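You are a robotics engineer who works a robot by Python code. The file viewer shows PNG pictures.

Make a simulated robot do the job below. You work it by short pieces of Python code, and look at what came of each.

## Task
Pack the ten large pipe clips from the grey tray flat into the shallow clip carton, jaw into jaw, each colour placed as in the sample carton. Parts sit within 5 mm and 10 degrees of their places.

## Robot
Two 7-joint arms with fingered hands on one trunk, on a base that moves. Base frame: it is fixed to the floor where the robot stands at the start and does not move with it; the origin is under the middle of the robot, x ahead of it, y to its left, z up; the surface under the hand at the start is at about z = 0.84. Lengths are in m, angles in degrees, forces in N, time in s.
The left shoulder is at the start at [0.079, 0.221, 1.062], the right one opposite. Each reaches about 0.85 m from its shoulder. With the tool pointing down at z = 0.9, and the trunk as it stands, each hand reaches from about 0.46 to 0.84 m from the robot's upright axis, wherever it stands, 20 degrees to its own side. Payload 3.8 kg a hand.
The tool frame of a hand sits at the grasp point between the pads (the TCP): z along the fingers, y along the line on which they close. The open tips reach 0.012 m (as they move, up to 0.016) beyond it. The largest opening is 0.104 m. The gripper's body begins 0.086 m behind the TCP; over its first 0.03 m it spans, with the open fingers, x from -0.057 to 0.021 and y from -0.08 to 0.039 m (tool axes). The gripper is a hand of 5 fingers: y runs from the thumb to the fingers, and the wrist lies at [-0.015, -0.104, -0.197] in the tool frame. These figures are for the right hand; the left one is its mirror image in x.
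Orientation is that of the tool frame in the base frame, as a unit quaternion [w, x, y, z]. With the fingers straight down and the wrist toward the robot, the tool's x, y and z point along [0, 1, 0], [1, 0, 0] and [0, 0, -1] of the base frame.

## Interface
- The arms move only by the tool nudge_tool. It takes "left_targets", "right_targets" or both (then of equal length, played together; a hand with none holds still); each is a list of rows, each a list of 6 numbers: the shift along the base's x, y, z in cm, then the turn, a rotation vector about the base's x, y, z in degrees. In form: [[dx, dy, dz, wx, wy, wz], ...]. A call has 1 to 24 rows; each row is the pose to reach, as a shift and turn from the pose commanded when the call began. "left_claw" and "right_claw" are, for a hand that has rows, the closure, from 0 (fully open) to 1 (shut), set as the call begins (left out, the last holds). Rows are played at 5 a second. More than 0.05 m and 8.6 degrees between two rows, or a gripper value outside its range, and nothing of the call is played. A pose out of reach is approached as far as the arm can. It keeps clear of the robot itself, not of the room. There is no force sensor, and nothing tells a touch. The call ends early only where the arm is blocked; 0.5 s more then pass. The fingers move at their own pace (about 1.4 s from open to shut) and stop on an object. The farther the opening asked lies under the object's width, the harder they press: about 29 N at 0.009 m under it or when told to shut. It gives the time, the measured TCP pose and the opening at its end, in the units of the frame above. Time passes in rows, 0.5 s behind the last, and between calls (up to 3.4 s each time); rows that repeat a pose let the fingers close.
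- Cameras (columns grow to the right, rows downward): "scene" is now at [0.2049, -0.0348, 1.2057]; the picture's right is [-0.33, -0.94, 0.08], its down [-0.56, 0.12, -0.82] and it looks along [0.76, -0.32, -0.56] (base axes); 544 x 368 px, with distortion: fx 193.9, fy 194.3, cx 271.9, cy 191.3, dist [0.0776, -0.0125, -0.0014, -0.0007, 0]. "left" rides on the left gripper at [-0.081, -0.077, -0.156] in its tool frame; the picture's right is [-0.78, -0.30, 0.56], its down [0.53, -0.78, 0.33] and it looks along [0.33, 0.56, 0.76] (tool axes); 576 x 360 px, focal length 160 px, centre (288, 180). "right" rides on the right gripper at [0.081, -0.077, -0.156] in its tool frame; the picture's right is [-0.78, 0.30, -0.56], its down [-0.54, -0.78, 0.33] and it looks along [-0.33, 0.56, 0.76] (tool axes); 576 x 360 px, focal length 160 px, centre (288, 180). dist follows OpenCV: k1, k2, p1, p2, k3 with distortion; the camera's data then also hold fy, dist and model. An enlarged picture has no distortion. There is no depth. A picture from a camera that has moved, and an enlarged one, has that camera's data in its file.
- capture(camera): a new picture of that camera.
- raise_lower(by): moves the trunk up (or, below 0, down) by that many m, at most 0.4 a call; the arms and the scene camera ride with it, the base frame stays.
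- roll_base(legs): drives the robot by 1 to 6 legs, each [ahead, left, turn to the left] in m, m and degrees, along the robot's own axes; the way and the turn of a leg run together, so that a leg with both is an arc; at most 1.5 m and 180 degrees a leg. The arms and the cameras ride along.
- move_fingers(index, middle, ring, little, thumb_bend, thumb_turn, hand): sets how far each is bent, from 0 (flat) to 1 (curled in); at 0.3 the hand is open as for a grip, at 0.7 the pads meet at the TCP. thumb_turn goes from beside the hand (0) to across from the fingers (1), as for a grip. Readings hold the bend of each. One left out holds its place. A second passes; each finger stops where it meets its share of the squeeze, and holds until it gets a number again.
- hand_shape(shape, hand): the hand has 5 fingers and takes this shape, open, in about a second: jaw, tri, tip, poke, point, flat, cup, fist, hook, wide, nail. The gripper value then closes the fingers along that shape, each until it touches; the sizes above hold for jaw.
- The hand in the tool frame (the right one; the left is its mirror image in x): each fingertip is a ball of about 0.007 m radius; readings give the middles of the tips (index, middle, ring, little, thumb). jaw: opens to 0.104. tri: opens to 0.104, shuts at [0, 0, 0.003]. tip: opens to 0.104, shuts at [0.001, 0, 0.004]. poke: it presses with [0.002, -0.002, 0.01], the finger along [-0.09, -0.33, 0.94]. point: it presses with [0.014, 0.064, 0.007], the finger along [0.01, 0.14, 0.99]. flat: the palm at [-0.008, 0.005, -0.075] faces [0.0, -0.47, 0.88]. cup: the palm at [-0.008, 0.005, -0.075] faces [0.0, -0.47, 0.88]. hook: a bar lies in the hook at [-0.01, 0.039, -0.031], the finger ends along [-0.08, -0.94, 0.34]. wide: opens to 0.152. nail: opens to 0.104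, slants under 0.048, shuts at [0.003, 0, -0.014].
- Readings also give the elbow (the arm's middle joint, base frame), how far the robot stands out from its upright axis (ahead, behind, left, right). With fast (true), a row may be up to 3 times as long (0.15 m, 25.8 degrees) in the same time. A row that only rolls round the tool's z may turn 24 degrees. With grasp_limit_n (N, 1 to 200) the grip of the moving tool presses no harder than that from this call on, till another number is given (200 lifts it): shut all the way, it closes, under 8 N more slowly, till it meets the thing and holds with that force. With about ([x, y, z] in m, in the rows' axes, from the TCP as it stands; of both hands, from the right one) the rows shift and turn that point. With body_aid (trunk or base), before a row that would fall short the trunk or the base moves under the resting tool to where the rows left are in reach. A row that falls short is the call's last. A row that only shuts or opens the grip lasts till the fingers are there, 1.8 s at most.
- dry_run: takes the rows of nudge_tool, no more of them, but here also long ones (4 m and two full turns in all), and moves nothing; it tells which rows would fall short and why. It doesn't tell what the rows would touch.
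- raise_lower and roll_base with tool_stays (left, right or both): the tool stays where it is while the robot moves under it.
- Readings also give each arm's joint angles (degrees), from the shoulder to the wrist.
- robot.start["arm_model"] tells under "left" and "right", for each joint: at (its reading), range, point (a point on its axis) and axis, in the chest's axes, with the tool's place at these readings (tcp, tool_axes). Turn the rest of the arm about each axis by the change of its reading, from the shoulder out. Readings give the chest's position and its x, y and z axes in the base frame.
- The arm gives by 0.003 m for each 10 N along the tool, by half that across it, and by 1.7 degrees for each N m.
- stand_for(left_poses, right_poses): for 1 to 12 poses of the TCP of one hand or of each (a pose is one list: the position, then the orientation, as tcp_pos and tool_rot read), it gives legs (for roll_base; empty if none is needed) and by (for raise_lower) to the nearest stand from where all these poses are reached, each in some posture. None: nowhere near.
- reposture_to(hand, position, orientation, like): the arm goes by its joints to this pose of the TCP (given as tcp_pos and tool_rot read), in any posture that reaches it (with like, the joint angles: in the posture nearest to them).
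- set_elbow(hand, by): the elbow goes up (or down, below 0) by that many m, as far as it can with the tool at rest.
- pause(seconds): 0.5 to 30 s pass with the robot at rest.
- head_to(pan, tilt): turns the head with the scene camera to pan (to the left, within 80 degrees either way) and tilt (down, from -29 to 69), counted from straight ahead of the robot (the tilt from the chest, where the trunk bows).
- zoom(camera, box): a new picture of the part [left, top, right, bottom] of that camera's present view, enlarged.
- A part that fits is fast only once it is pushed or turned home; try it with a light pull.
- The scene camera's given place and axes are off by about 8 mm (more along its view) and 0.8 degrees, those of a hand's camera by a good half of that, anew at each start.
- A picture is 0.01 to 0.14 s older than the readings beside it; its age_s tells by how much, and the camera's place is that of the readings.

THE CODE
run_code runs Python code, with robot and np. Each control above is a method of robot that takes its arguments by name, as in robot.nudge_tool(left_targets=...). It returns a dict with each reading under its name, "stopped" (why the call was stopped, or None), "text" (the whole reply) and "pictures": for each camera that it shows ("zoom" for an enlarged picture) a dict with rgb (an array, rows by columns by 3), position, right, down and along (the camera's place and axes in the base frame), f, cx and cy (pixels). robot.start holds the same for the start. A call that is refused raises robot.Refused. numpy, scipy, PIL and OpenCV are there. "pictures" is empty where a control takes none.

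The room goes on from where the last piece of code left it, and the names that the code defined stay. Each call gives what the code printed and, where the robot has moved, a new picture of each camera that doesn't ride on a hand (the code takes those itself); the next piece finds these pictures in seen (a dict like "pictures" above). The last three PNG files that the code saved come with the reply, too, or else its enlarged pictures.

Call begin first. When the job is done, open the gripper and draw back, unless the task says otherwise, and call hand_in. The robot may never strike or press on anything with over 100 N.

Request:
begin()

```text
The code runs in /workdir/runs/start0.
clock: 0.0
left_tcp_pos: [0.5435, 0.1188, 1.1369]
left_tool_rot: [0.0, 0.707, 0.707, 0.0]
left_grip_width: 0.1039
left_shape: jaw
left_bend: [0.3, 0.3, 0.3, 0.3, 0.3, 0.97]
left_fingertips: [[-0.0052, 0.0577, 0.003], [0.0111, 0.0586, 0.0041], [0.0284, 0.0602, -0.0004], [0.0428, 0.0561, -0.0195], [0.0, -0.0587, 0.0022]]
left_joint angles: [108.3, 29.6, -47.1, 96.2, 61.9, -115.2, 49.4]
left_elbow: [0.3409, 0.3456, 1.1021]
right_tcp_pos: [0.4745, -0.2649, 1.0915]
right_tool_rot: [0.0, 0.707, 0.707, 0.0]
right_grip_width: 0.1036
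right_shape: jaw
right_bend: [0.3, 0.3, 0.3, 0.3, 0.3, 0.97]
right_fingertips: [[0.0054, 0.0577, 0.0028], [-0.011, 0.0585, 0.0044], [-0.0277, 0.0589, -0.0001], [-0.0431, 0.0566, -0.0183], [0.0002, -0.0593, 0.0022]]
right_joint angles: [11.5, 119.1, 32.8, 117.4, 105.7, -71.1, 42.2]
right_elbow: [0.1113, -0.4664, 1.2176]
trunk travel left (down, up): [-0.15, 0.306]
robot x, y, heading: [0.0027, -0.0023, -0.1]
stands out: [0.619, 0.316, 0.425, 0.548]
chest position: [0.0406, -0.0007, 1.0706]
chest axes: [[0.97, 0.0, -0.243], [0.0, 1.0, 0.0], [0.243, 0.0, 0.97]]
head pan, tilt: [-19.7, 21.1]
at 0 s; pictures: scene
```

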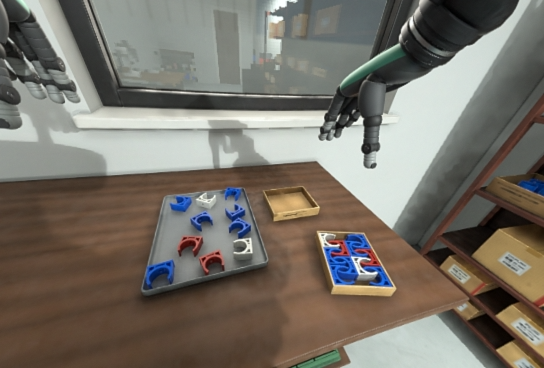

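```python
import numpy as np, cv2
from PIL import Image
print(robot.start.keys())
print(robot.start['text'] if 'text' in robot.start else '')
for k,v in robot.start['pictures'].items():
    print(k,{a:b for a,b in v.items() if a!='rgb'})
print(robot.start['arm_model'])
r=robot.zoom(camera='scene',box=[130,170,290,300]); Image.fromarray(r['pictures']['zoom']['rgb']).save('a.png'); print(r['text'])
r=robot.zoom(camera='scene',box=[305,220,405,305]); Image.fromarray(r['pictures']['zoom']['rgb']).save('b.png')
r=robot.zoom(camera='scene',box=[245,170,335,235]); Image.fromarray(r['pictures']['zoom']['rgb']).save('c.png')
print({a:b for a,b in r['pictures']['zoom'].items() if a!='rgb'}, r['pictures']['zoom']['rgb'].shape)
```

```text
dict_keys(['stopped', 'text', 'clock', 'left_tcp_pos', 'left_tool_rot', 'left_grip_width', 'left_shape', 'left_bend', 'left_fingertips', 'left_joint angles', 'left_elbow', 'right_tcp_pos', 'right_tool_rot', 'right_grip_width', 'right_shape', 'right_bend', 'right_fingertips', 'right_joint angles', 'right_elbow', 'trunk travel left (down, up)', 'robot x, y, heading', 'stands out', 'chest position', 'chest axes', 'head pan, tilt', 'pictures', 'arm_model'])
clock: 0.0
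left_tcp_pos: [0.5435, 0.1188, 1.1369]
left_tool_rot: [0.0, 0.707, 0.707, 0.0]
left_grip_width: 0.1039
left_shape: jaw
left_bend: [0.3, 0.3, 0.3, 0.3, 0.3, 0.97]
left_fingertips: [[-0.0052, 0.0577, 0.003], [0.0111, 0.0586, 0.0041], [0.0284, 0.0602, -0.0004], [0.0428, 0.0561, -0.0195], [0.0, -0.0587, 0.0022]]
left_joint angles: [108.3, 29.6, -47.1, 96.2, 61.9, -115.2, 49.4]
left_elbow: [0.3409, 0.3456, 1.1021]
right_tcp_pos: [0.4745, -0.2649, 1.0915]
right_tool_rot: [0.0, 0.707, 0.707, 0.0]
right_grip_width: 0.1036
right_shape: jaw
right_bend: [0.3, 0.3, 0.3, 0.3, 0.3, 0.97]
right_fingertips: [[0.0054, 0.0577, 0.0028], [-0.011, 0.0585, 0.0044], [-0.0277, 0.0589, -0.0001], [-0.0431, 0.0566, -0.0183], [0.0002, -0.0593, 0.0022]]
right_joint angles: [11.5, 119.1, 32.8, 117.4, 105.7, -71.1, 42.2]
right_elbow: [0.1113, -0.4664, 1.2176]
trunk travel left (down, up): [-0.15, 0.306]
robot x, y, heading: [0.0027, -0.0023, -0.1]
stands out: [0.619, 0.316, 0.425, 0.548]
chest position: [0.0406, -0.0007, 1.0706]
chest axes: [[0.97, 0.0, -0.243], [0.0, 1.0, 0.0], [0.243, 0.0, 0.97]]
head pan, tilt: [-19.7, 21.1]
scene {'position': array([ 0.2049, -0.0348,  1.2057]), 'right': array([-0.3278, -0.9412,  0.0821]), 'down': array([-0.5558,  0.1219, -0.8223]), 'along': array([ 0.7639, -0.3151, -0.5631]), 'f': 193.9, 'cx': 271.9, 'cy': 191.3, 'fy': 194.3, 'dist': array([ 0.0776, -0.0125, -0.0014, -0.0007,  0.    ]), 'model': 'radial', 'age_s': 0.028}
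right {'position': array([ 0.3983, -0.1843,  1.2466]), 'right': array([ 0.2958, -0.777 ,  0.5556]), 'down': array([-0.7768, -0.5342, -0.3334]), 'along': array([ 0.5558, -0.333 , -0.7618]), 'f': 159.5, 'cx': 288.0, 'cy': 180.0, 'age_s': 0.045}
left {'position': array([0.4663, 0.0378, 1.2919]), 'right': array([-0.2961, -0.7763, -0.5566]), 'down': array([-0.7776,  0.5343, -0.3315]), 'along': array([ 0.5547,  0.3346, -0.7618]), 'f': 159.5, 'cx': 288.0, 'cy': 180.0, 'age_s': 0.047}
{'left': {'at': [108.35, 29.62, -47.14, 96.2, 61.91, -115.17, 49.37], 'range': [[-66.0, 170.0], [-23.0, 147.0], [-147.0, 147.0], [2.0, 144.0], [-164.0, 164.0], [-115.0, 115.0], [-172.0, 172.0]], 'point': [[0.0396, 0.1521, 0.0002], [0.0396, 0.2211, 0.0002], [0.1119, 0.2644, 0.0242], [0.2844, 0.3466, 0.1026], [0.3132, 0.287, 0.1893], [0.3221, 0.1339, 0.3511], [0.3648, 0.1339, 0.3166]], 'axis': [[0.0, -1.0, 0.0], [-0.315, 0.0, 0.9491], [-0.8251, -0.4943, -0.2738], [0.55, -0.5914, -0.5897], [-0.0396, 0.6868, -0.7258], [-0.4769, -0.6512, -0.5903], [-0.7778, 0.0, 0.6285]], 'slides': [False, False, False, False, False, False, False], 'tcp': [0.4713, 0.1189, 0.1852], 'tool_axes': [[-0.0001, 1.0, -0.0001], [0.97, 0.0001, 0.243], [0.243, -0.0001, -0.97]]}, 'right': {'at': [11.51, 119.14, 32.78, 117.38, 105.66, -71.09, 42.21], 'range': [[-66.0, 170.0], [-23.0, 147.0], [-147.0, 147.0], [2.0, 144.0], [-164.0, 164.0], [-115.0, 115.0], [-172.0, 172.0]], 'point': [[0.0396, -0.152, 0.0002], [0.0396, -0.2211, 0.0002], [0.0311, -0.2976, 0.042], [0.0328, -0.4683, 0.1582], [0.1128, -0.421, 0.2151], [0.2672, -0.2792, 0.2912], [0.31, -0.2791, 0.2567]], 'axis': [[0.0, -1.0, 0.0], [-0.9798, 0.0, -0.1998], [-0.0973, -0.8734, 0.4771], [-0.6772, 0.4094, 0.6114], [0.6924, 0.6358, 0.3412], [0.4225, -0.7406, 0.5225], [0.7777, 0.0003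, -0.6286]], 'slides': [False, False, False, False, False, False, False], 'tcp': [0.4164, -0.2641, 0.1252], 'tool_axes': [[-0.0003, 1.0, 0.0], [0.9701, 0.0003, 0.2428], [0.2428, 0.0001, -0.9701]]}}
2.91 times; it has an f, cx and cy of its own
{'position': array([ 0.2049, -0.0348,  1.2057]), 'right': array([-0.3278, -0.9412,  0.0821]), 'down': array([-0.5558,  0.1219, -0.8223]), 'along': array([ 0.7639, -0.3151, -0.5631]), 'f': 1112.2, 'cx': 169.3, 'cy': 121.7, 'age_s': 0.028} (371, 544, 3)
at 0 s; pictures: a.png, b.png, c.png
```

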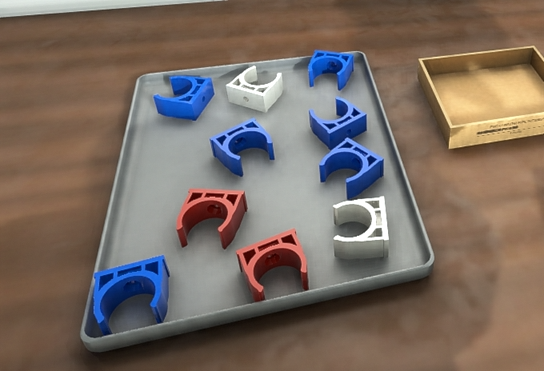

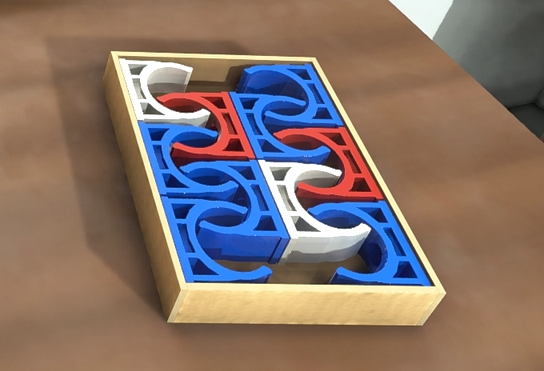

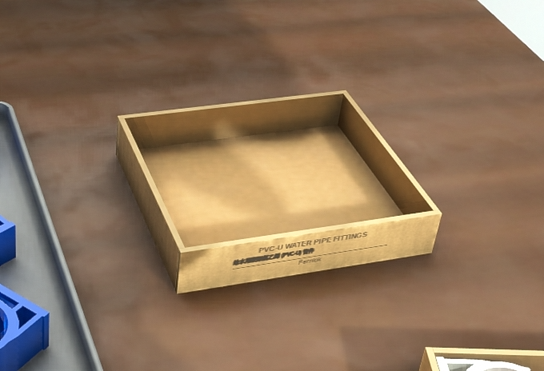

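```python
from scipy.spatial.transform import Rotation as Rot
def save(im,name,scale=1):
    im=np.ascontiguousarray(im)
    if scale!=1: im=cv2.resize(im,None,fx=scale,fy=scale,interpolation=cv2.INTER_CUBIC)
    Image.fromarray(im).save(name)
def proj(p,P):
    P=np.asarray(P,float); d=P-p['position']
    z=d@p['along']; x=(d@p['right'])/z; y=(d@p['down'])/z
    if 'dist' in p and p['dist'] is not None:
        k1,k2,p1,p2,k3=p['dist']; r2=x*x+y*y; s=1+k1*r2+k2*r2*r2+k3*r2**3
        x,y=x*s+2*p1*x*y+p2*(r2+2*x*x), y*s+p1*(r2+2*y*y)+2*p2*x*y
    return np.stack([p['f']*x+p['cx'],p.get('fy',p['f'])*y+p['cy']],-1)
def ray(p,u,v):
    x=(u-p['cx'])/p['f']; y=(v-p['cy'])/p.get('fy',p['f'])
    if 'dist' in p and p['dist'] is not None:
        K=np.array([[p['f'],0,p['cx']],[0,p.get('fy',p['f']),p['cy']],[0,0,1]])
        x,y=cv2.undistortPoints(np.array([[[u,v]]],float),K,np.array(p['dist']))[0,0]
    d=p['along']+x*p['right']+y*p['down']; return d/np.linalg.norm(d)
def hit(p,u,v,z):
    d=ray(p,u,v); return p['position']+d*(z-p['position'][2])/d[2]
def ortho(p,x0,x1,y0,y1,z,res=0.0005):
    # image: up = +x, left = +y
    xs=np.arange(x1,x0,-res); ys=np.arange(y1,y0,-res)
    X,Y=np.meshgrid(xs,ys,indexing='ij'); P=np.stack([X,Y,np.full_like(X,z)],-1)
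    uv=proj(p,P).astype(np.float32)
    return cv2.remap(p['rgb'],uv[...,0],uv[...,1],cv2.INTER_CUBIC)
def grid(im,x0,x1,y0,y1,res,step=0.02):
    im=im.copy()
    for x in np.arange(np.ceil(x0/step)*step,x1,step):
        r=int(round((x1-x)/res)); cv2.line(im,(0,r),(8,r),(255,255,0),1); cv2.putText(im,'%.2f'%x,(10,r+4),0,0.35,(255,255,0),1)
    for y in np.arange(np.ceil(y0/step)*step,y1,step):
        c=int(round((y1-y)/res)); cv2.line(im,(c,0),(c,8),(255,255,0),1); cv2.putText(im,'%.2f'%y,(c-14,20),0,0.3,(255,255,0),1)
    return im
S0=robot.start['pictures']['scene']
for n,(u,v) in dict(tray_nl=(142,294),tray_nr=(268,265),tray_fl=(165,196),tray_fr=(243,187),cart=(290,205),samp=(355,265)).items():
    print(n,hit(S0,u,v,0.85))
save(robot.capture(camera='right')['pictures']['right']['rgb'],'a.png',1.5)
save(robot.capture(camera='left')['pictures']['left']['rgb'],'b.png',1.5)
o=ortho(S0,0.2,0.85,-0.55,0.25,0.85,0.001); save(grid(o,0.2,0.85,-0.55,0.25,0.001,0.05),'c.png')
```

```text
tray_nl [0.44350807 0.08556144 0.85      ]
tray_nr [ 0.43347142 -0.13682405  0.85      ]
tray_fl [0.73080969 0.07594584 0.85      ]
tray_fr [ 0.73152256 -0.14830974  0.85      ]
cart [ 0.60742851 -0.26345675  0.85      ]
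samp [ 0.38382695 -0.31824981  0.85      ]
at 0 s; pictures: a.png, b.png, c.png
```

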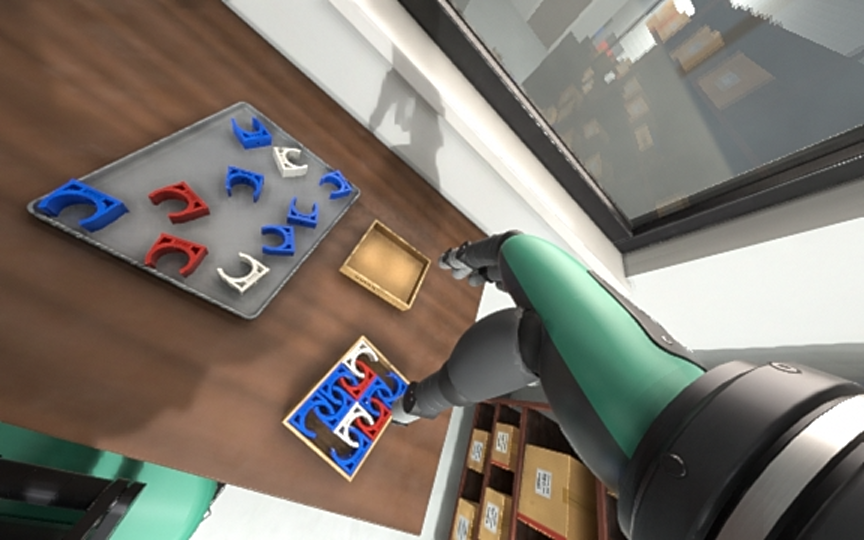

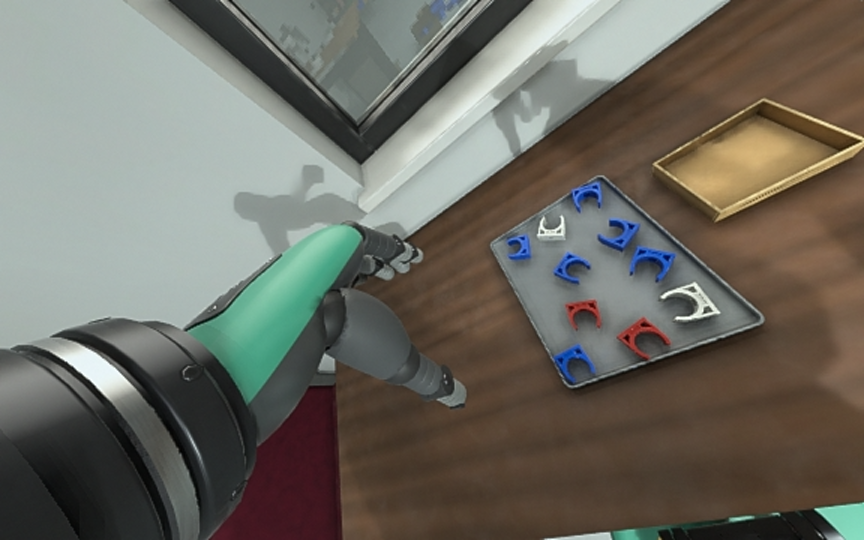

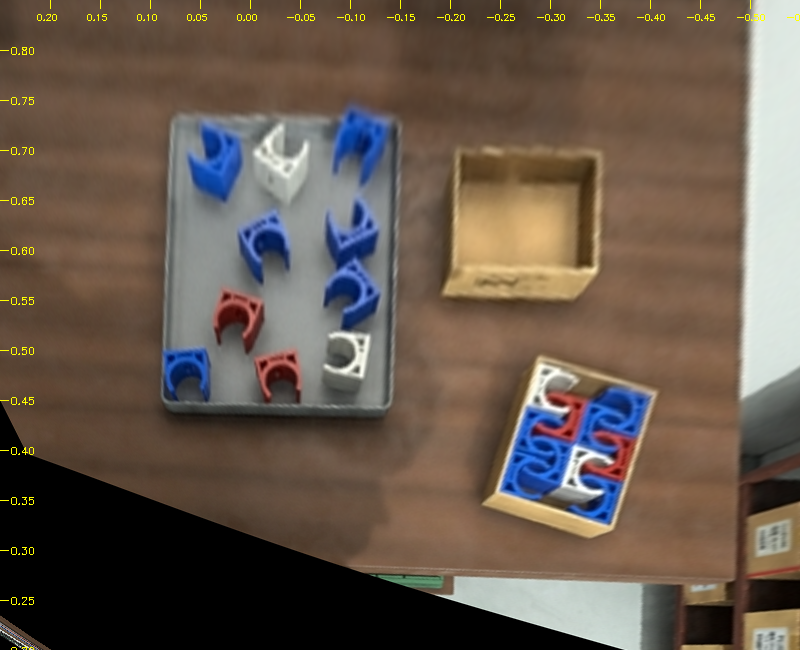

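```python
import time
ST={'last':robot.start}
def q2R(q): return Rot.from_quat([q[1],q[2],q[3],q[0]])
def R2q(R):
    q=R.as_quat(); return [q[3],q[0],q[1],q[2]]
RD=Rot.from_matrix(np.array([[0,1,0],[1,0,0],[0,0,-1]]).T)
def Rz(a): return Rot.from_euler('z',a,degrees=True)
def upd(r):
    if 'right_tcp_pos' in r: ST['last']=r
    return r
def pose(h):
    r=ST['last']; return np.array(r[h+'_tcp_pos']),q2R(r[h+'_tool_rot'])
CMD={h:pose(h) for h in('left','right')}
def rows_to(h,p,R,step=0.04,astep=8.0,start=None,base=None):
    b=base or CMD[h]; p0,R0=start or b
    p=np.array(p,float); rv=(R*R0.inv()).as_rotvec()
    n=int(max(1,np.ceil(np.linalg.norm(p-p0)/step),np.ceil(np.degrees(np.linalg.norm(rv))/astep)))
    out=[]
    for i in range(1,n+1):
        t=i/n; pi=p0+(p-p0)*t; Ri=Rot.from_rotvec(rv*t)*R0
        out.append(list((pi-b[0])*100)+list(np.degrees((Ri*b[1].inv()).as_rotvec())))
    return out
def go(h,p,R=None,step=0.04,astep=8.0,claw=None,hold=0,quiet=False,**kw):
    R=CMD[h][1] if R is None else R
    p=np.array(p,float)
    while True:
        rows=rows_to(h,p,R,step,astep); rows+= [rows[-1]]*hold
        part=rows[:24]
        a={h+'_targets':[[float(x) for x in r] for r in part]}
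        if claw is not None: a[h+'_claw']=float(claw)
        r=upd(robot.nudge_tool(**a,**kw))
        l=np.array(part[-1]); CMD[h]=(CMD[h][0]+l[:3]/100,Rot.from_rotvec(np.radians(l[3:]))*CMD[h][1])
        if r['stopped']:
            print('STOPPED',r['stopped']); print(r['text'][:600]); CMD[h]=pose(h); break
        if len(rows)-hold<=24: break
    pm,Rm=pose(h)
    if not quiet: print(h,'at',pm.round(4),'err mm',((pm-p)*1000).round(1),'deg',np.degrees((Rm*R.inv()).as_rotvec()).round(1),'w',r[h+'_grip_width'],'t',r['clock'])
    return r
def cap(c): return robot.capture(camera=c)['pictures'][c]
def zoom(c,box): return robot.zoom(camera=c,box=[int(round(b)) for b in box])['pictures']['zoom']
def zoom_at(c,P,half,pic=None):
    pic=pic or cap(c); P=np.array(P,float)
    pts=proj(pic,P+np.array([[a,b,0] for a in(-half,half) for b in(-half,half)]))
    H,W=pic['rgb'].shape[:2]
    lo=np.clip(pts.min(0),0,[W,H]); hi=np.clip(pts.max(0),0,[W,H])
    return zoom(c,[lo[0],lo[1],hi[0],hi[1]])
print(robot.dry_run(right_targets=rows_to('right',[0.47,-0.40,0.96],RD))['text'])
r=go('right',[0.47,-0.40,0.96],RD)
print(r['text'])
p=cap('right'); save(p['rgb'],'a.png',1.5)
z=zoom_at('right',[0.39,-0.32,0.865],0.085,p); save(z['rgb'],'b.png',1.5)
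o=ortho(z,0.29,0.49,-0.42,-0.22,0.865,0.00025); save(grid(o,0.29,0.49,-0.42,-0.22,0.00025,0.02),'c.png')
```

```text
every row is in reach
right fingertips at the last pose, as now bent (base frame): [[0.529, -0.393, 0.957], [0.53, -0.41, 0.956], [0.53, -0.427, 0.96], [0.528, -0.442, 0.979], [0.412, -0.399, 0.958]]
right at [ 0.4707 -0.3984  0.9603] err mm [0.7 1.6 0.3] deg [0.2 0.  0. ] w 0.104 t 1.6
clock: 1.6
left_tcp_pos: [0.5436, 0.1192, 1.1372]
left_tool_rot: [0.0, 0.707, 0.707, 0.0]
left_grip_width: 0.1039
left_shape: jaw
left_bend: [0.3, 0.3, 0.3, 0.3, 0.3, 0.97]
left_fingertips: [[-0.0052, 0.0577, 0.003], [0.0111, 0.0586, 0.0041], [0.0284, 0.0602, -0.0004], [0.0428, 0.0561, -0.0195], [0.0, -0.0587, 0.0022]]
left_joint angles: [107.7, 29.8, -47.3, 96.4, 61.8, -114.8, 49.4]
left_elbow: [0.3348, 0.3488, 1.1023]
right_tcp_pos: [0.4707, -0.3984, 0.9603]
right_tool_rot: [-0.001, 0.707, 0.707, 0.001]
right_grip_width: 0.104
right_shape: jaw
right_bend: [0.3, 0.3, 0.3, 0.3, 0.3, 0.97]
right_fingertips: [[0.0054, 0.0577, 0.0028], [-0.011, 0.0585, 0.0044], [-0.0277, 0.0589, -0.0001], [-0.0431, 0.0566, -0.0183], [0.0002, -0.0593, 0.0022]]
right_joint angles: [15.3, 68.7, 27.2, 120.7, 70.1, -90.3, 19.5]
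right_elbow: [0.1072, -0.499, 0.9745]
right joints allow a turn about the tool's z of: [160.0, -100.0]
trunk travel left (down, up): [-0.15, 0.306]
robot x, y, heading: [0.0027, -0.0023, -0.1]
stands out: [0.619, 0.316, 0.426, 0.57]
chest position: [0.039, -0.0, 1.0752]
chest axes: [[0.9712, 0.0, -0.2384], [0.0, 1.0, -0.0001], [0.2384, 0.0002, 0.9712]]
head pan, tilt: [-19.7, 21.1]
at 2 s; pictures: scene, a.png, b.png, c.png
```

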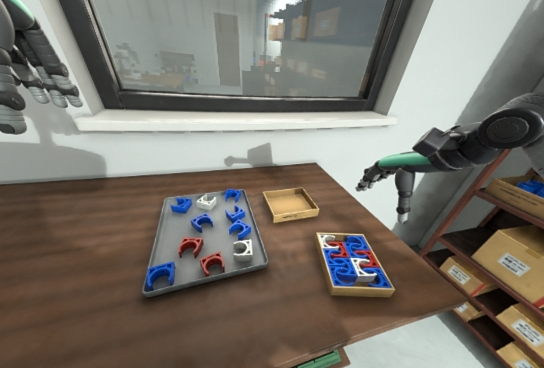

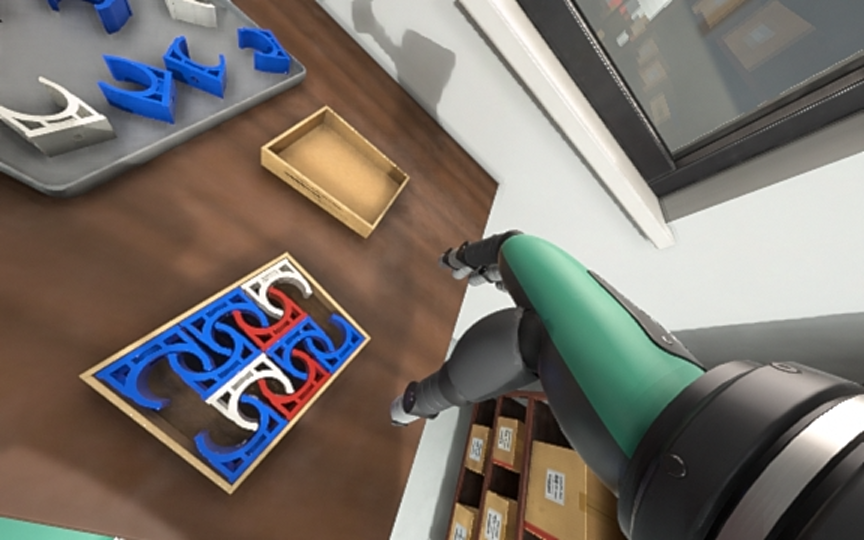

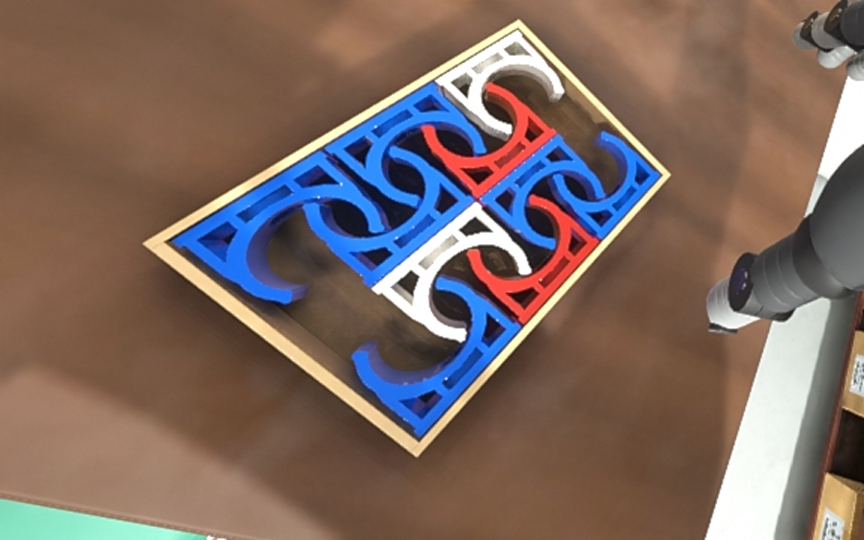

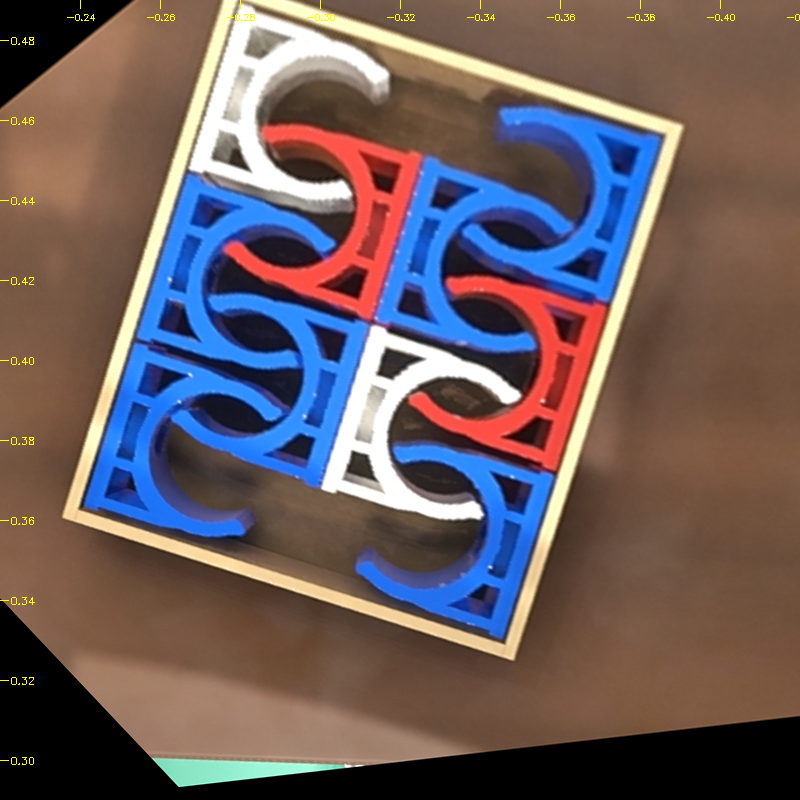

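```python
def hires(c,box,k=6):
    W,H=(544,368) if c=='scene' else (576,360)
    tw,th=int(W//k),int(H//k)
    l,t,r_,b=[int(v) for v in (np.floor(box[0]),np.floor(box[1]),np.ceil(box[2]),np.ceil(box[3]))]
    l=max(l,0);t=max(t,0);r_=min(r_,W);b=min(b,H)
    nx=max(1,int(np.ceil((r_-l-4)/(tw-4)))); ny=max(1,int(np.ceil((b-t-4)/(th-4))))
    xs=np.linspace(l,r_-tw,nx).round().astype(int) if nx>1 else [int((l+r_-tw)/2)]
    ys=np.linspace(t,b-th,ny).round().astype(int) if ny>1 else [int((t+b-th)/2)]
    tiles=[zoom(c,[x,y,x+tw,y+th]) for y in np.clip(ys,0,H-th) for x in np.clip(xs,0,W-tw)]
    f=np.median([q['f'] for q in tiles])
    ext=[]
    for q in tiles:
        h,w=q['rgb'].shape[:2]; s=f/q['f']; ext.append([-q['cx']*s,-q['cy']*s,(w-q['cx'])*s,(h-q['cy'])*s])
    ext=np.array(ext); cx=-ext[:,0].min(); cy=-ext[:,1].min()
    Wo=int(round(ext[:,2].max()+cx)); Ho=int(round(ext[:,3].max()+cy))
    acc=np.zeros((Ho,Wo,3),np.float32); wt=np.zeros((Ho,Wo),np.float32)
    for q in tiles:
        h,w=q['rgb'].shape[:2]; s=f/q['f']
        M=np.array([[s,0,cx-q['cx']*s],[0,s,cy-q['cy']*s]])
        m=np.minimum.outer(np.minimum(np.arange(h)+1,h-np.arange(h)),np.minimum(np.arange(w)+1,w-np.arange(w))).clip(0,12).astype(np.float32)**2
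        mw=cv2.warpAffine(m,M,(Wo,Ho)); acc+=cv2.warpAffine(q['rgb'].astype(np.float32),M,(Wo,Ho),borderMode=cv2.BORDER_REPLICATE)*mw[...,None]; wt+=mw
    out={a:tiles[0][a] for a in('position','right','down','along')}
    out.update(rgb=(acc/np.maximum(wt,1e-6)[...,None]).clip(0,255).astype(np.uint8),f=f,cx=cx,cy=cy,cam=c,state=ST['last'],tiles=[(q['f'],q['cx'],q['cy'],q['rgb'].shape) for q in tiles])
    return out
def hires_at(c,P,half,k=6,pic=None,dz=0.0):
    pic=pic or cap(c); P=np.array(P,float); hx,hy=(half,half) if np.isscalar(half) else half
    pts=proj(pic,P+np.array([[a,b,d] for a in(-hx,hx) for b in(-hy,hy) for d in(-dz,dz)]))
    return hires(c,[*pts.min(0),*pts.max(0)],k)
t0=time.time()
h1=hires('right',[48,162,252,334])
print(time.time()-t0,h1['rgb'].shape,h1['tiles'],robot.pause.__doc__)
save(h1['rgb'],'a.png')
o=ortho(h1,0.315,0.505,-0.40,-0.23,0.865,0.00016); save(o,'b.png')
```

```text
8.06609058380127 (1032, 1224, 3) [(956.7, 1440.0, 108.0, (360, 576, 3)), (956.7, 1116.0, 108.0, (360, 576, 3)), (956.7, 792.0, 108.0, (360, 576, 3)), (956.7, 1440.0, -228.0, (360, 576, 3)), (956.7, 1116.0, -228.0, (360, 576, 3)), (956.7, 792.0, -228.0, (360, 576, 3)), (956.7, 1440.0, -564.0, (360, 576, 3)), (956.7, 1116.0, -564.0, (360, 576, 3)), (956.7, 792.0, -564.0, (360, 576, 3))] None
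at 2 s; pictures: a.png, b.png
```

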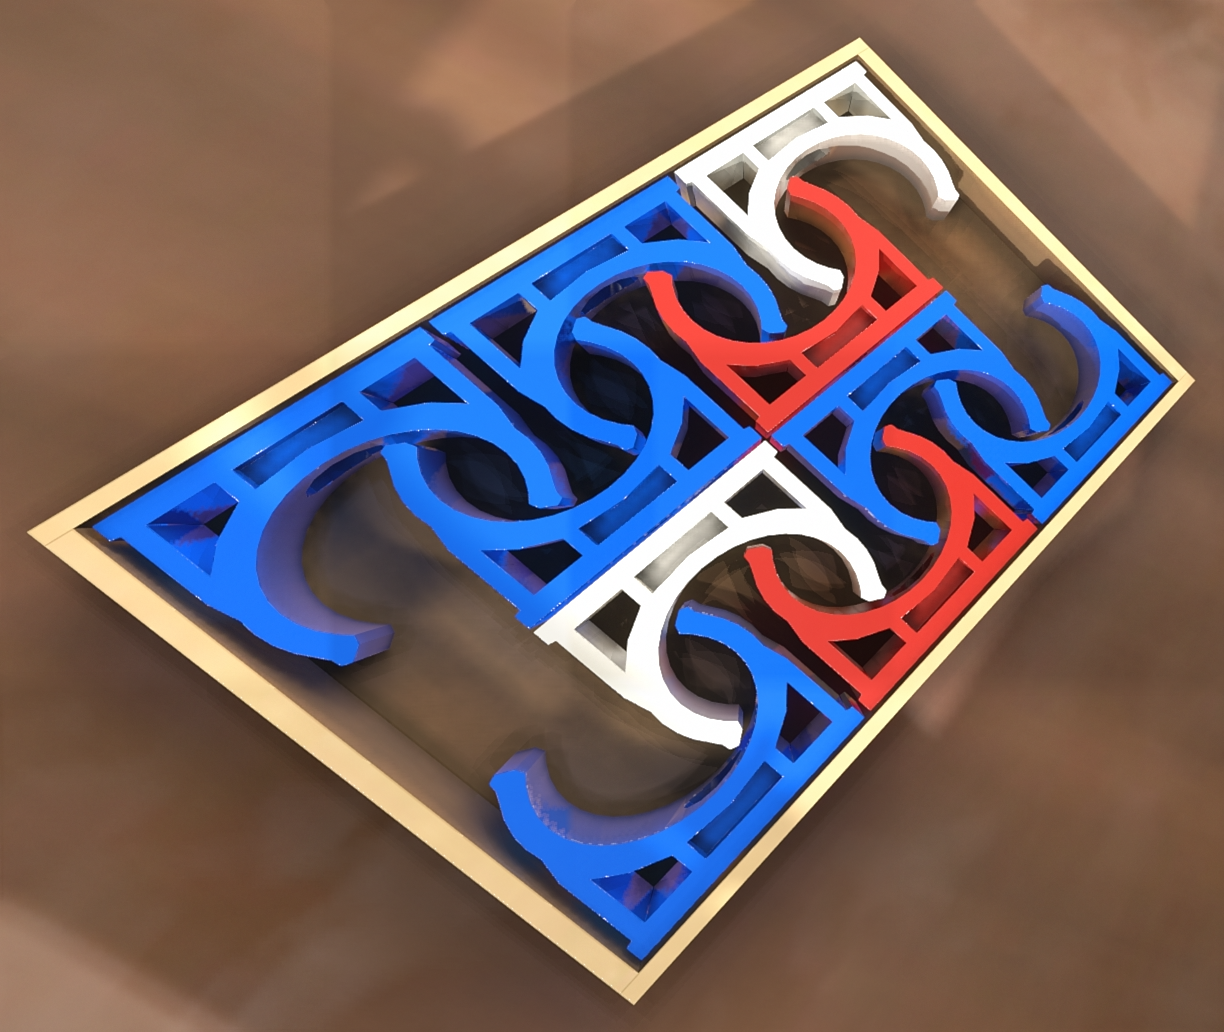

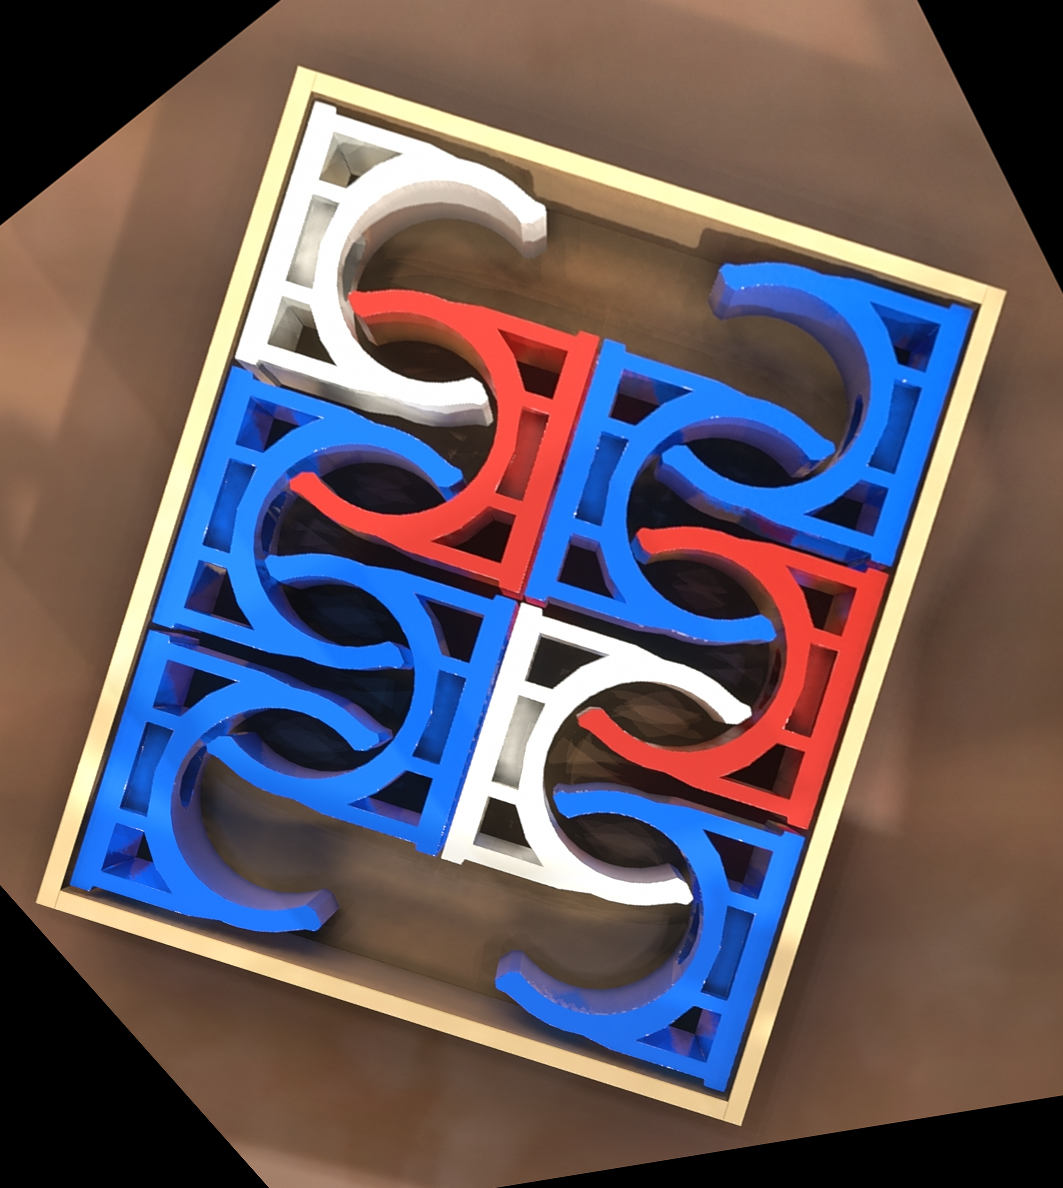

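```python
VIEWS=[h1]
upd(robot.head_to(pan=-70,tilt=30)); save(cap('scene')['rgb'],'a.png',1.5)
upd(robot.head_to(pan=-19.7,tilt=35))
CAMT={'right':np.array([0.081,-0.077,-0.156]),'left':np.array([-0.081,-0.077,-0.156])}
def tcp_for_cam(h,c,R): return np.array(c)-R.apply(CAMT[h])
for yaw,c in [(90,[0.38,-0.47,1.10]),(60,[0.40,-0.46,1.10]),(45,[0.40,-0.46,1.10]),(-60,[0.5,-0.28,1.11]),(-90,[0.5,-0.28,1.11]),(0,[0.56,-0.28,1.10])]:
    R=Rz(yaw)*RD; p=tcp_for_cam('right',c,R)
    print(yaw,p.round(3),robot.dry_run(right_targets=rows_to('right',p,R,0.1,20))['text'][:300])
```

```text
90 [ 0.461 -0.393  0.944] every row is in reach
right fingertips at the last pose, as now bent (base frame): [[0.456, -0.334, 0.941], [0.473, -0.333, 0.94], [0.49, -0.333, 0.944], [0.505, -0.335, 0.963], [0.462, -0.451, 0.942]]
60 [ 0.509 -0.434  0.944] every row is in reach
right fingertips at the last pose, as now bent (base frame): [[0.533, -0.38, 0.941], [0.548, -0.387, 0.94], [0.563, -0.396, 0.944], [0.575, -0.405, 0.963], [0.48, -0.484, 0.942]]
45 [ 0.512 -0.463  0.944] every row is in reach
right fingertips at the last pose, as now bent (base frame): [[0.549, -0.417, 0.941], [0.562, -0.428, 0.94], [0.574, -0.44, 0.944], [0.583, -0.452, 0.963], [0.471, -0.504, 0.942]]
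-60 [ 0.468 -0.387  0.954] every row is in reach
right fingertips at the last pose, as now bent (base frame): [[0.503, -0.434, 0.951], [0.489, -0.443, 0.95], [0.474, -0.452, 0.954], [0.46, -0.457, 0.973], [0.439, -0.335, 0.952]]
-90 [ 0.419 -0.357  0.954] every row is in reach
right fingertips at the last pose, as now bent (base frame): [[0.426, -0.414, 0.951], [0.409, -0.415, 0.95], [0.392, -0.415, 0.954], [0.377, -0.413, 0.973], [0.42, -0.297, 0.952]]
0 [ 0.637 -0.361  0.944] every row is in reach
right fingertips at the last pose, as now bent (base frame): [[0.696, -0.354, 0.941], [0.697, -0.371, 0.94], [0.697, -0.388, 0.944], [0.695, -0.403, 0.963], [0.579, -0.36, 0.942]]
at 5 s; pictures: scene, a.png
```

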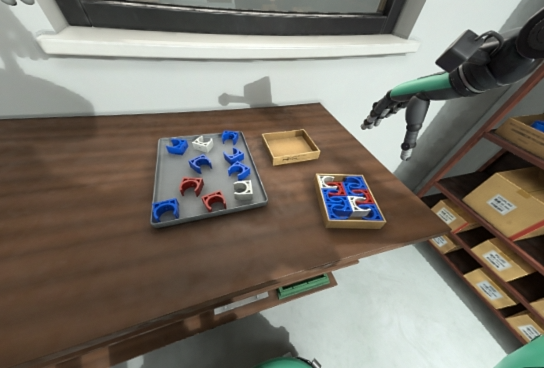

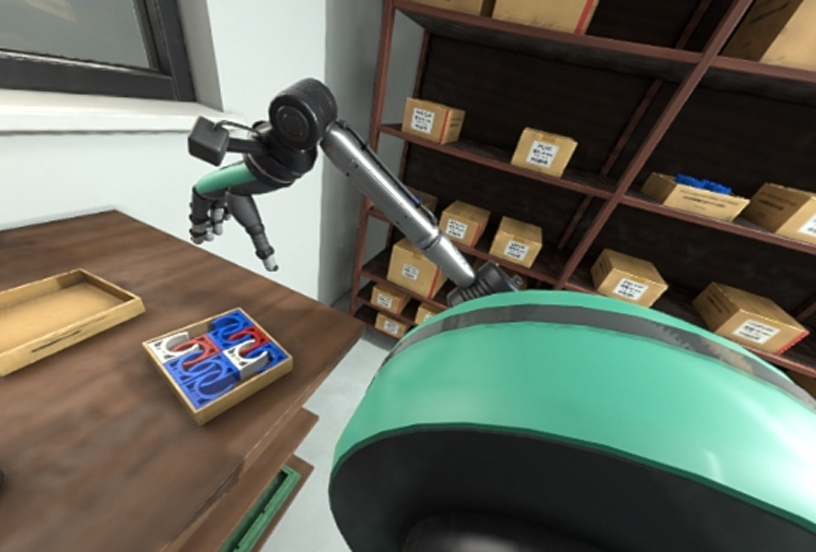

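```python
R=Rz(90)*RD; r=go('right',tcp_for_cam('right',[0.39,-0.49,1.11],R),R,hold=2)
print(r['right_joint angles'],r['right_elbow'])
p=cap('right'); save(p['rgb'],'a.png',1.5)
h=hires_at('right',[0.41,-0.315,0.86],0.085,pic=p); VIEWS.append(h); save(h['rgb'],'b.png')
h=hires_at('right',[0.62,-0.27,0.86],0.08,pic=p); VIEWS.append(h); save(h['rgb'],'c.png')
```

```text
right at [ 0.473  -0.4125  0.9533] err mm [ 2.   0.5 -0.7] deg [-0.2 -0.1  0.1] w 0.104 t 7.7
[65.0, 66.6, -20.6, 80.6, 108.4, -112.9, -72.8] [0.1919, -0.4859, 1.0037]
at 8 s; pictures: scene, a.png, b.png, c.png
```

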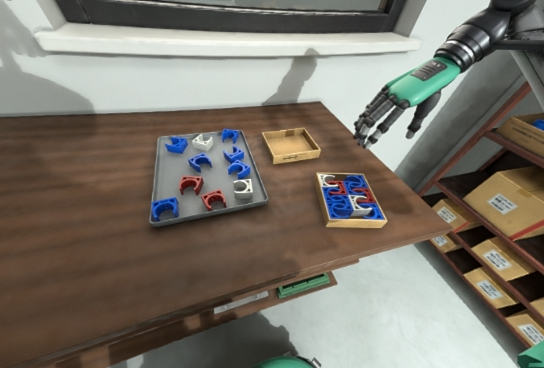

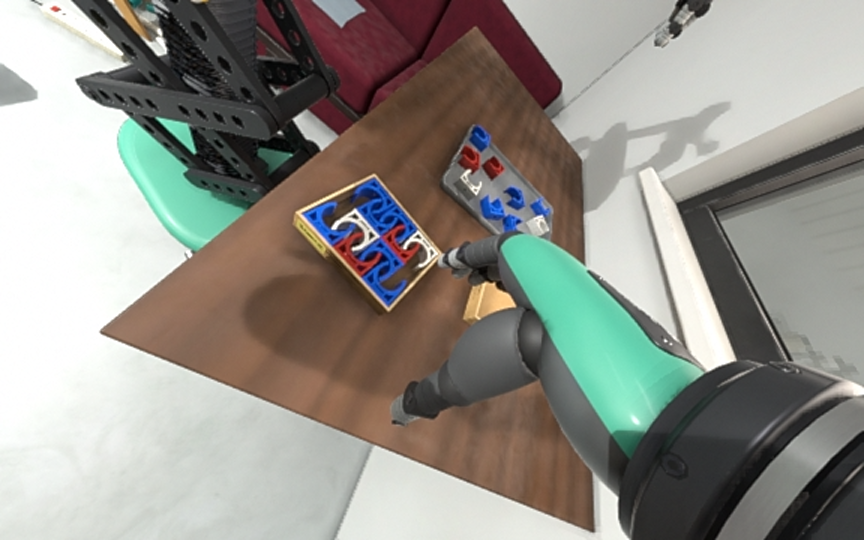

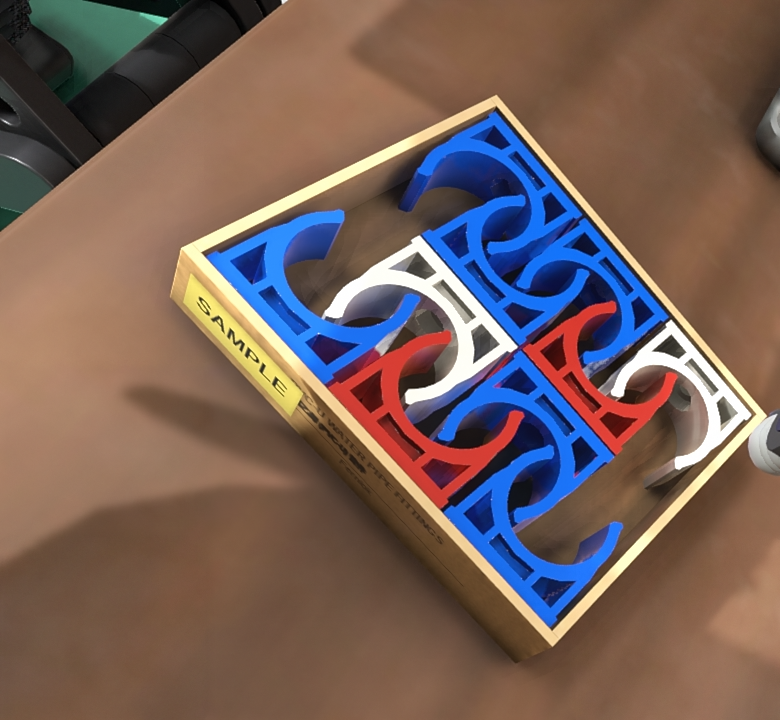

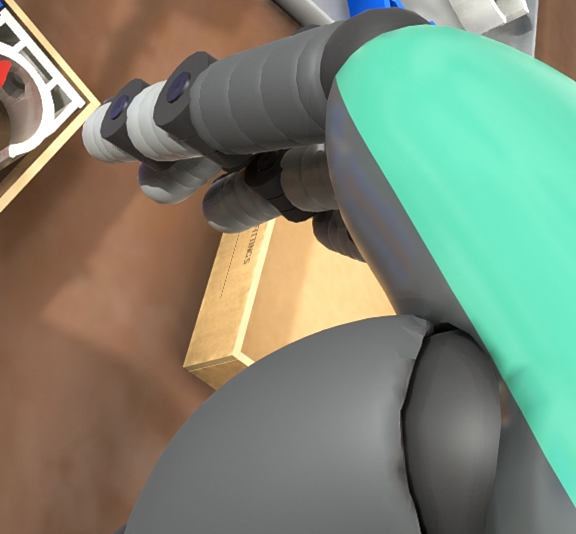

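```python
VIEWS.pop()
for i,v in enumerate(VIEWS): v['obj']='S'
SC=[0.41,-0.315,0.86]; TC=[0.62,-0.27,0.86]
def view(R,c,objs):
    r=go('right',tcp_for_cam('right',c,R),R,hold=2)
    p=cap('right'); ims=[p['rgb']]
    for o in objs:
        h=hires_at('right',SC if o=='S' else TC,0.085,pic=p,k=5); h['obj']=o; VIEWS.append(h)
    return p['rgb']
ims=[]
ims.append(view(Rz(45)*RD,[0.42,-0.40,1.12],'S'))
ims.append(view(Rz(0)*RD,[0.44,-0.42,1.14],'ST'))
ims.append(view(Rz(-45)*RD,[0.46,-0.30,1.13],'ST'))
ims.append(view(Rz(-90)*RD,[0.50,-0.30,1.13],'T'))
ims.append(view(Rz(0)*RD,[0.58,-0.28,1.10],'T'))
ims.append(view(Rz(60)*RD,[0.60,-0.36,1.11],'T'))
save(np.vstack([np.hstack(ims[:2]),np.hstack(ims[2:4]),np.hstack(ims[4:])]),'a.png')
save(VIEWS[-2]['rgb'],'b.png')
```

```text
right at [ 0.5315 -0.4025  0.9634] err mm [-0.2  0.3 -0.6] deg [-0.  -0.1 -0. ] w 0.104 t 9.6
right at [ 0.5183 -0.5009  0.9846] err mm [1.3 0.1 0.6] deg [-0.2 -0.1  0. ] w 0.104 t 11.5
right at [ 0.4571 -0.4105  0.9748] err mm [-0.1  1.2  0.8] deg [ 0.1  0.  -0.1] w 0.104 t 13.4
right at [ 0.4204 -0.3757  0.9747] err mm [1.4 1.3 0.7] deg [ 0.1  0.  -0. ] w 0.104 t 16.0
right at [ 0.6569 -0.3595  0.9451] err mm [-0.1  1.5  1.1] deg [-0.1 -0.1  0.2] w 0.104 t 19.0
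right at [ 0.704  -0.3333  0.9527] err mm [-4.6  0.5 -1.3] deg [ 0.4 -0.2 -3.7] w 0.104 t 21.1
at 21 s; pictures: scene, a.png, b.png
```

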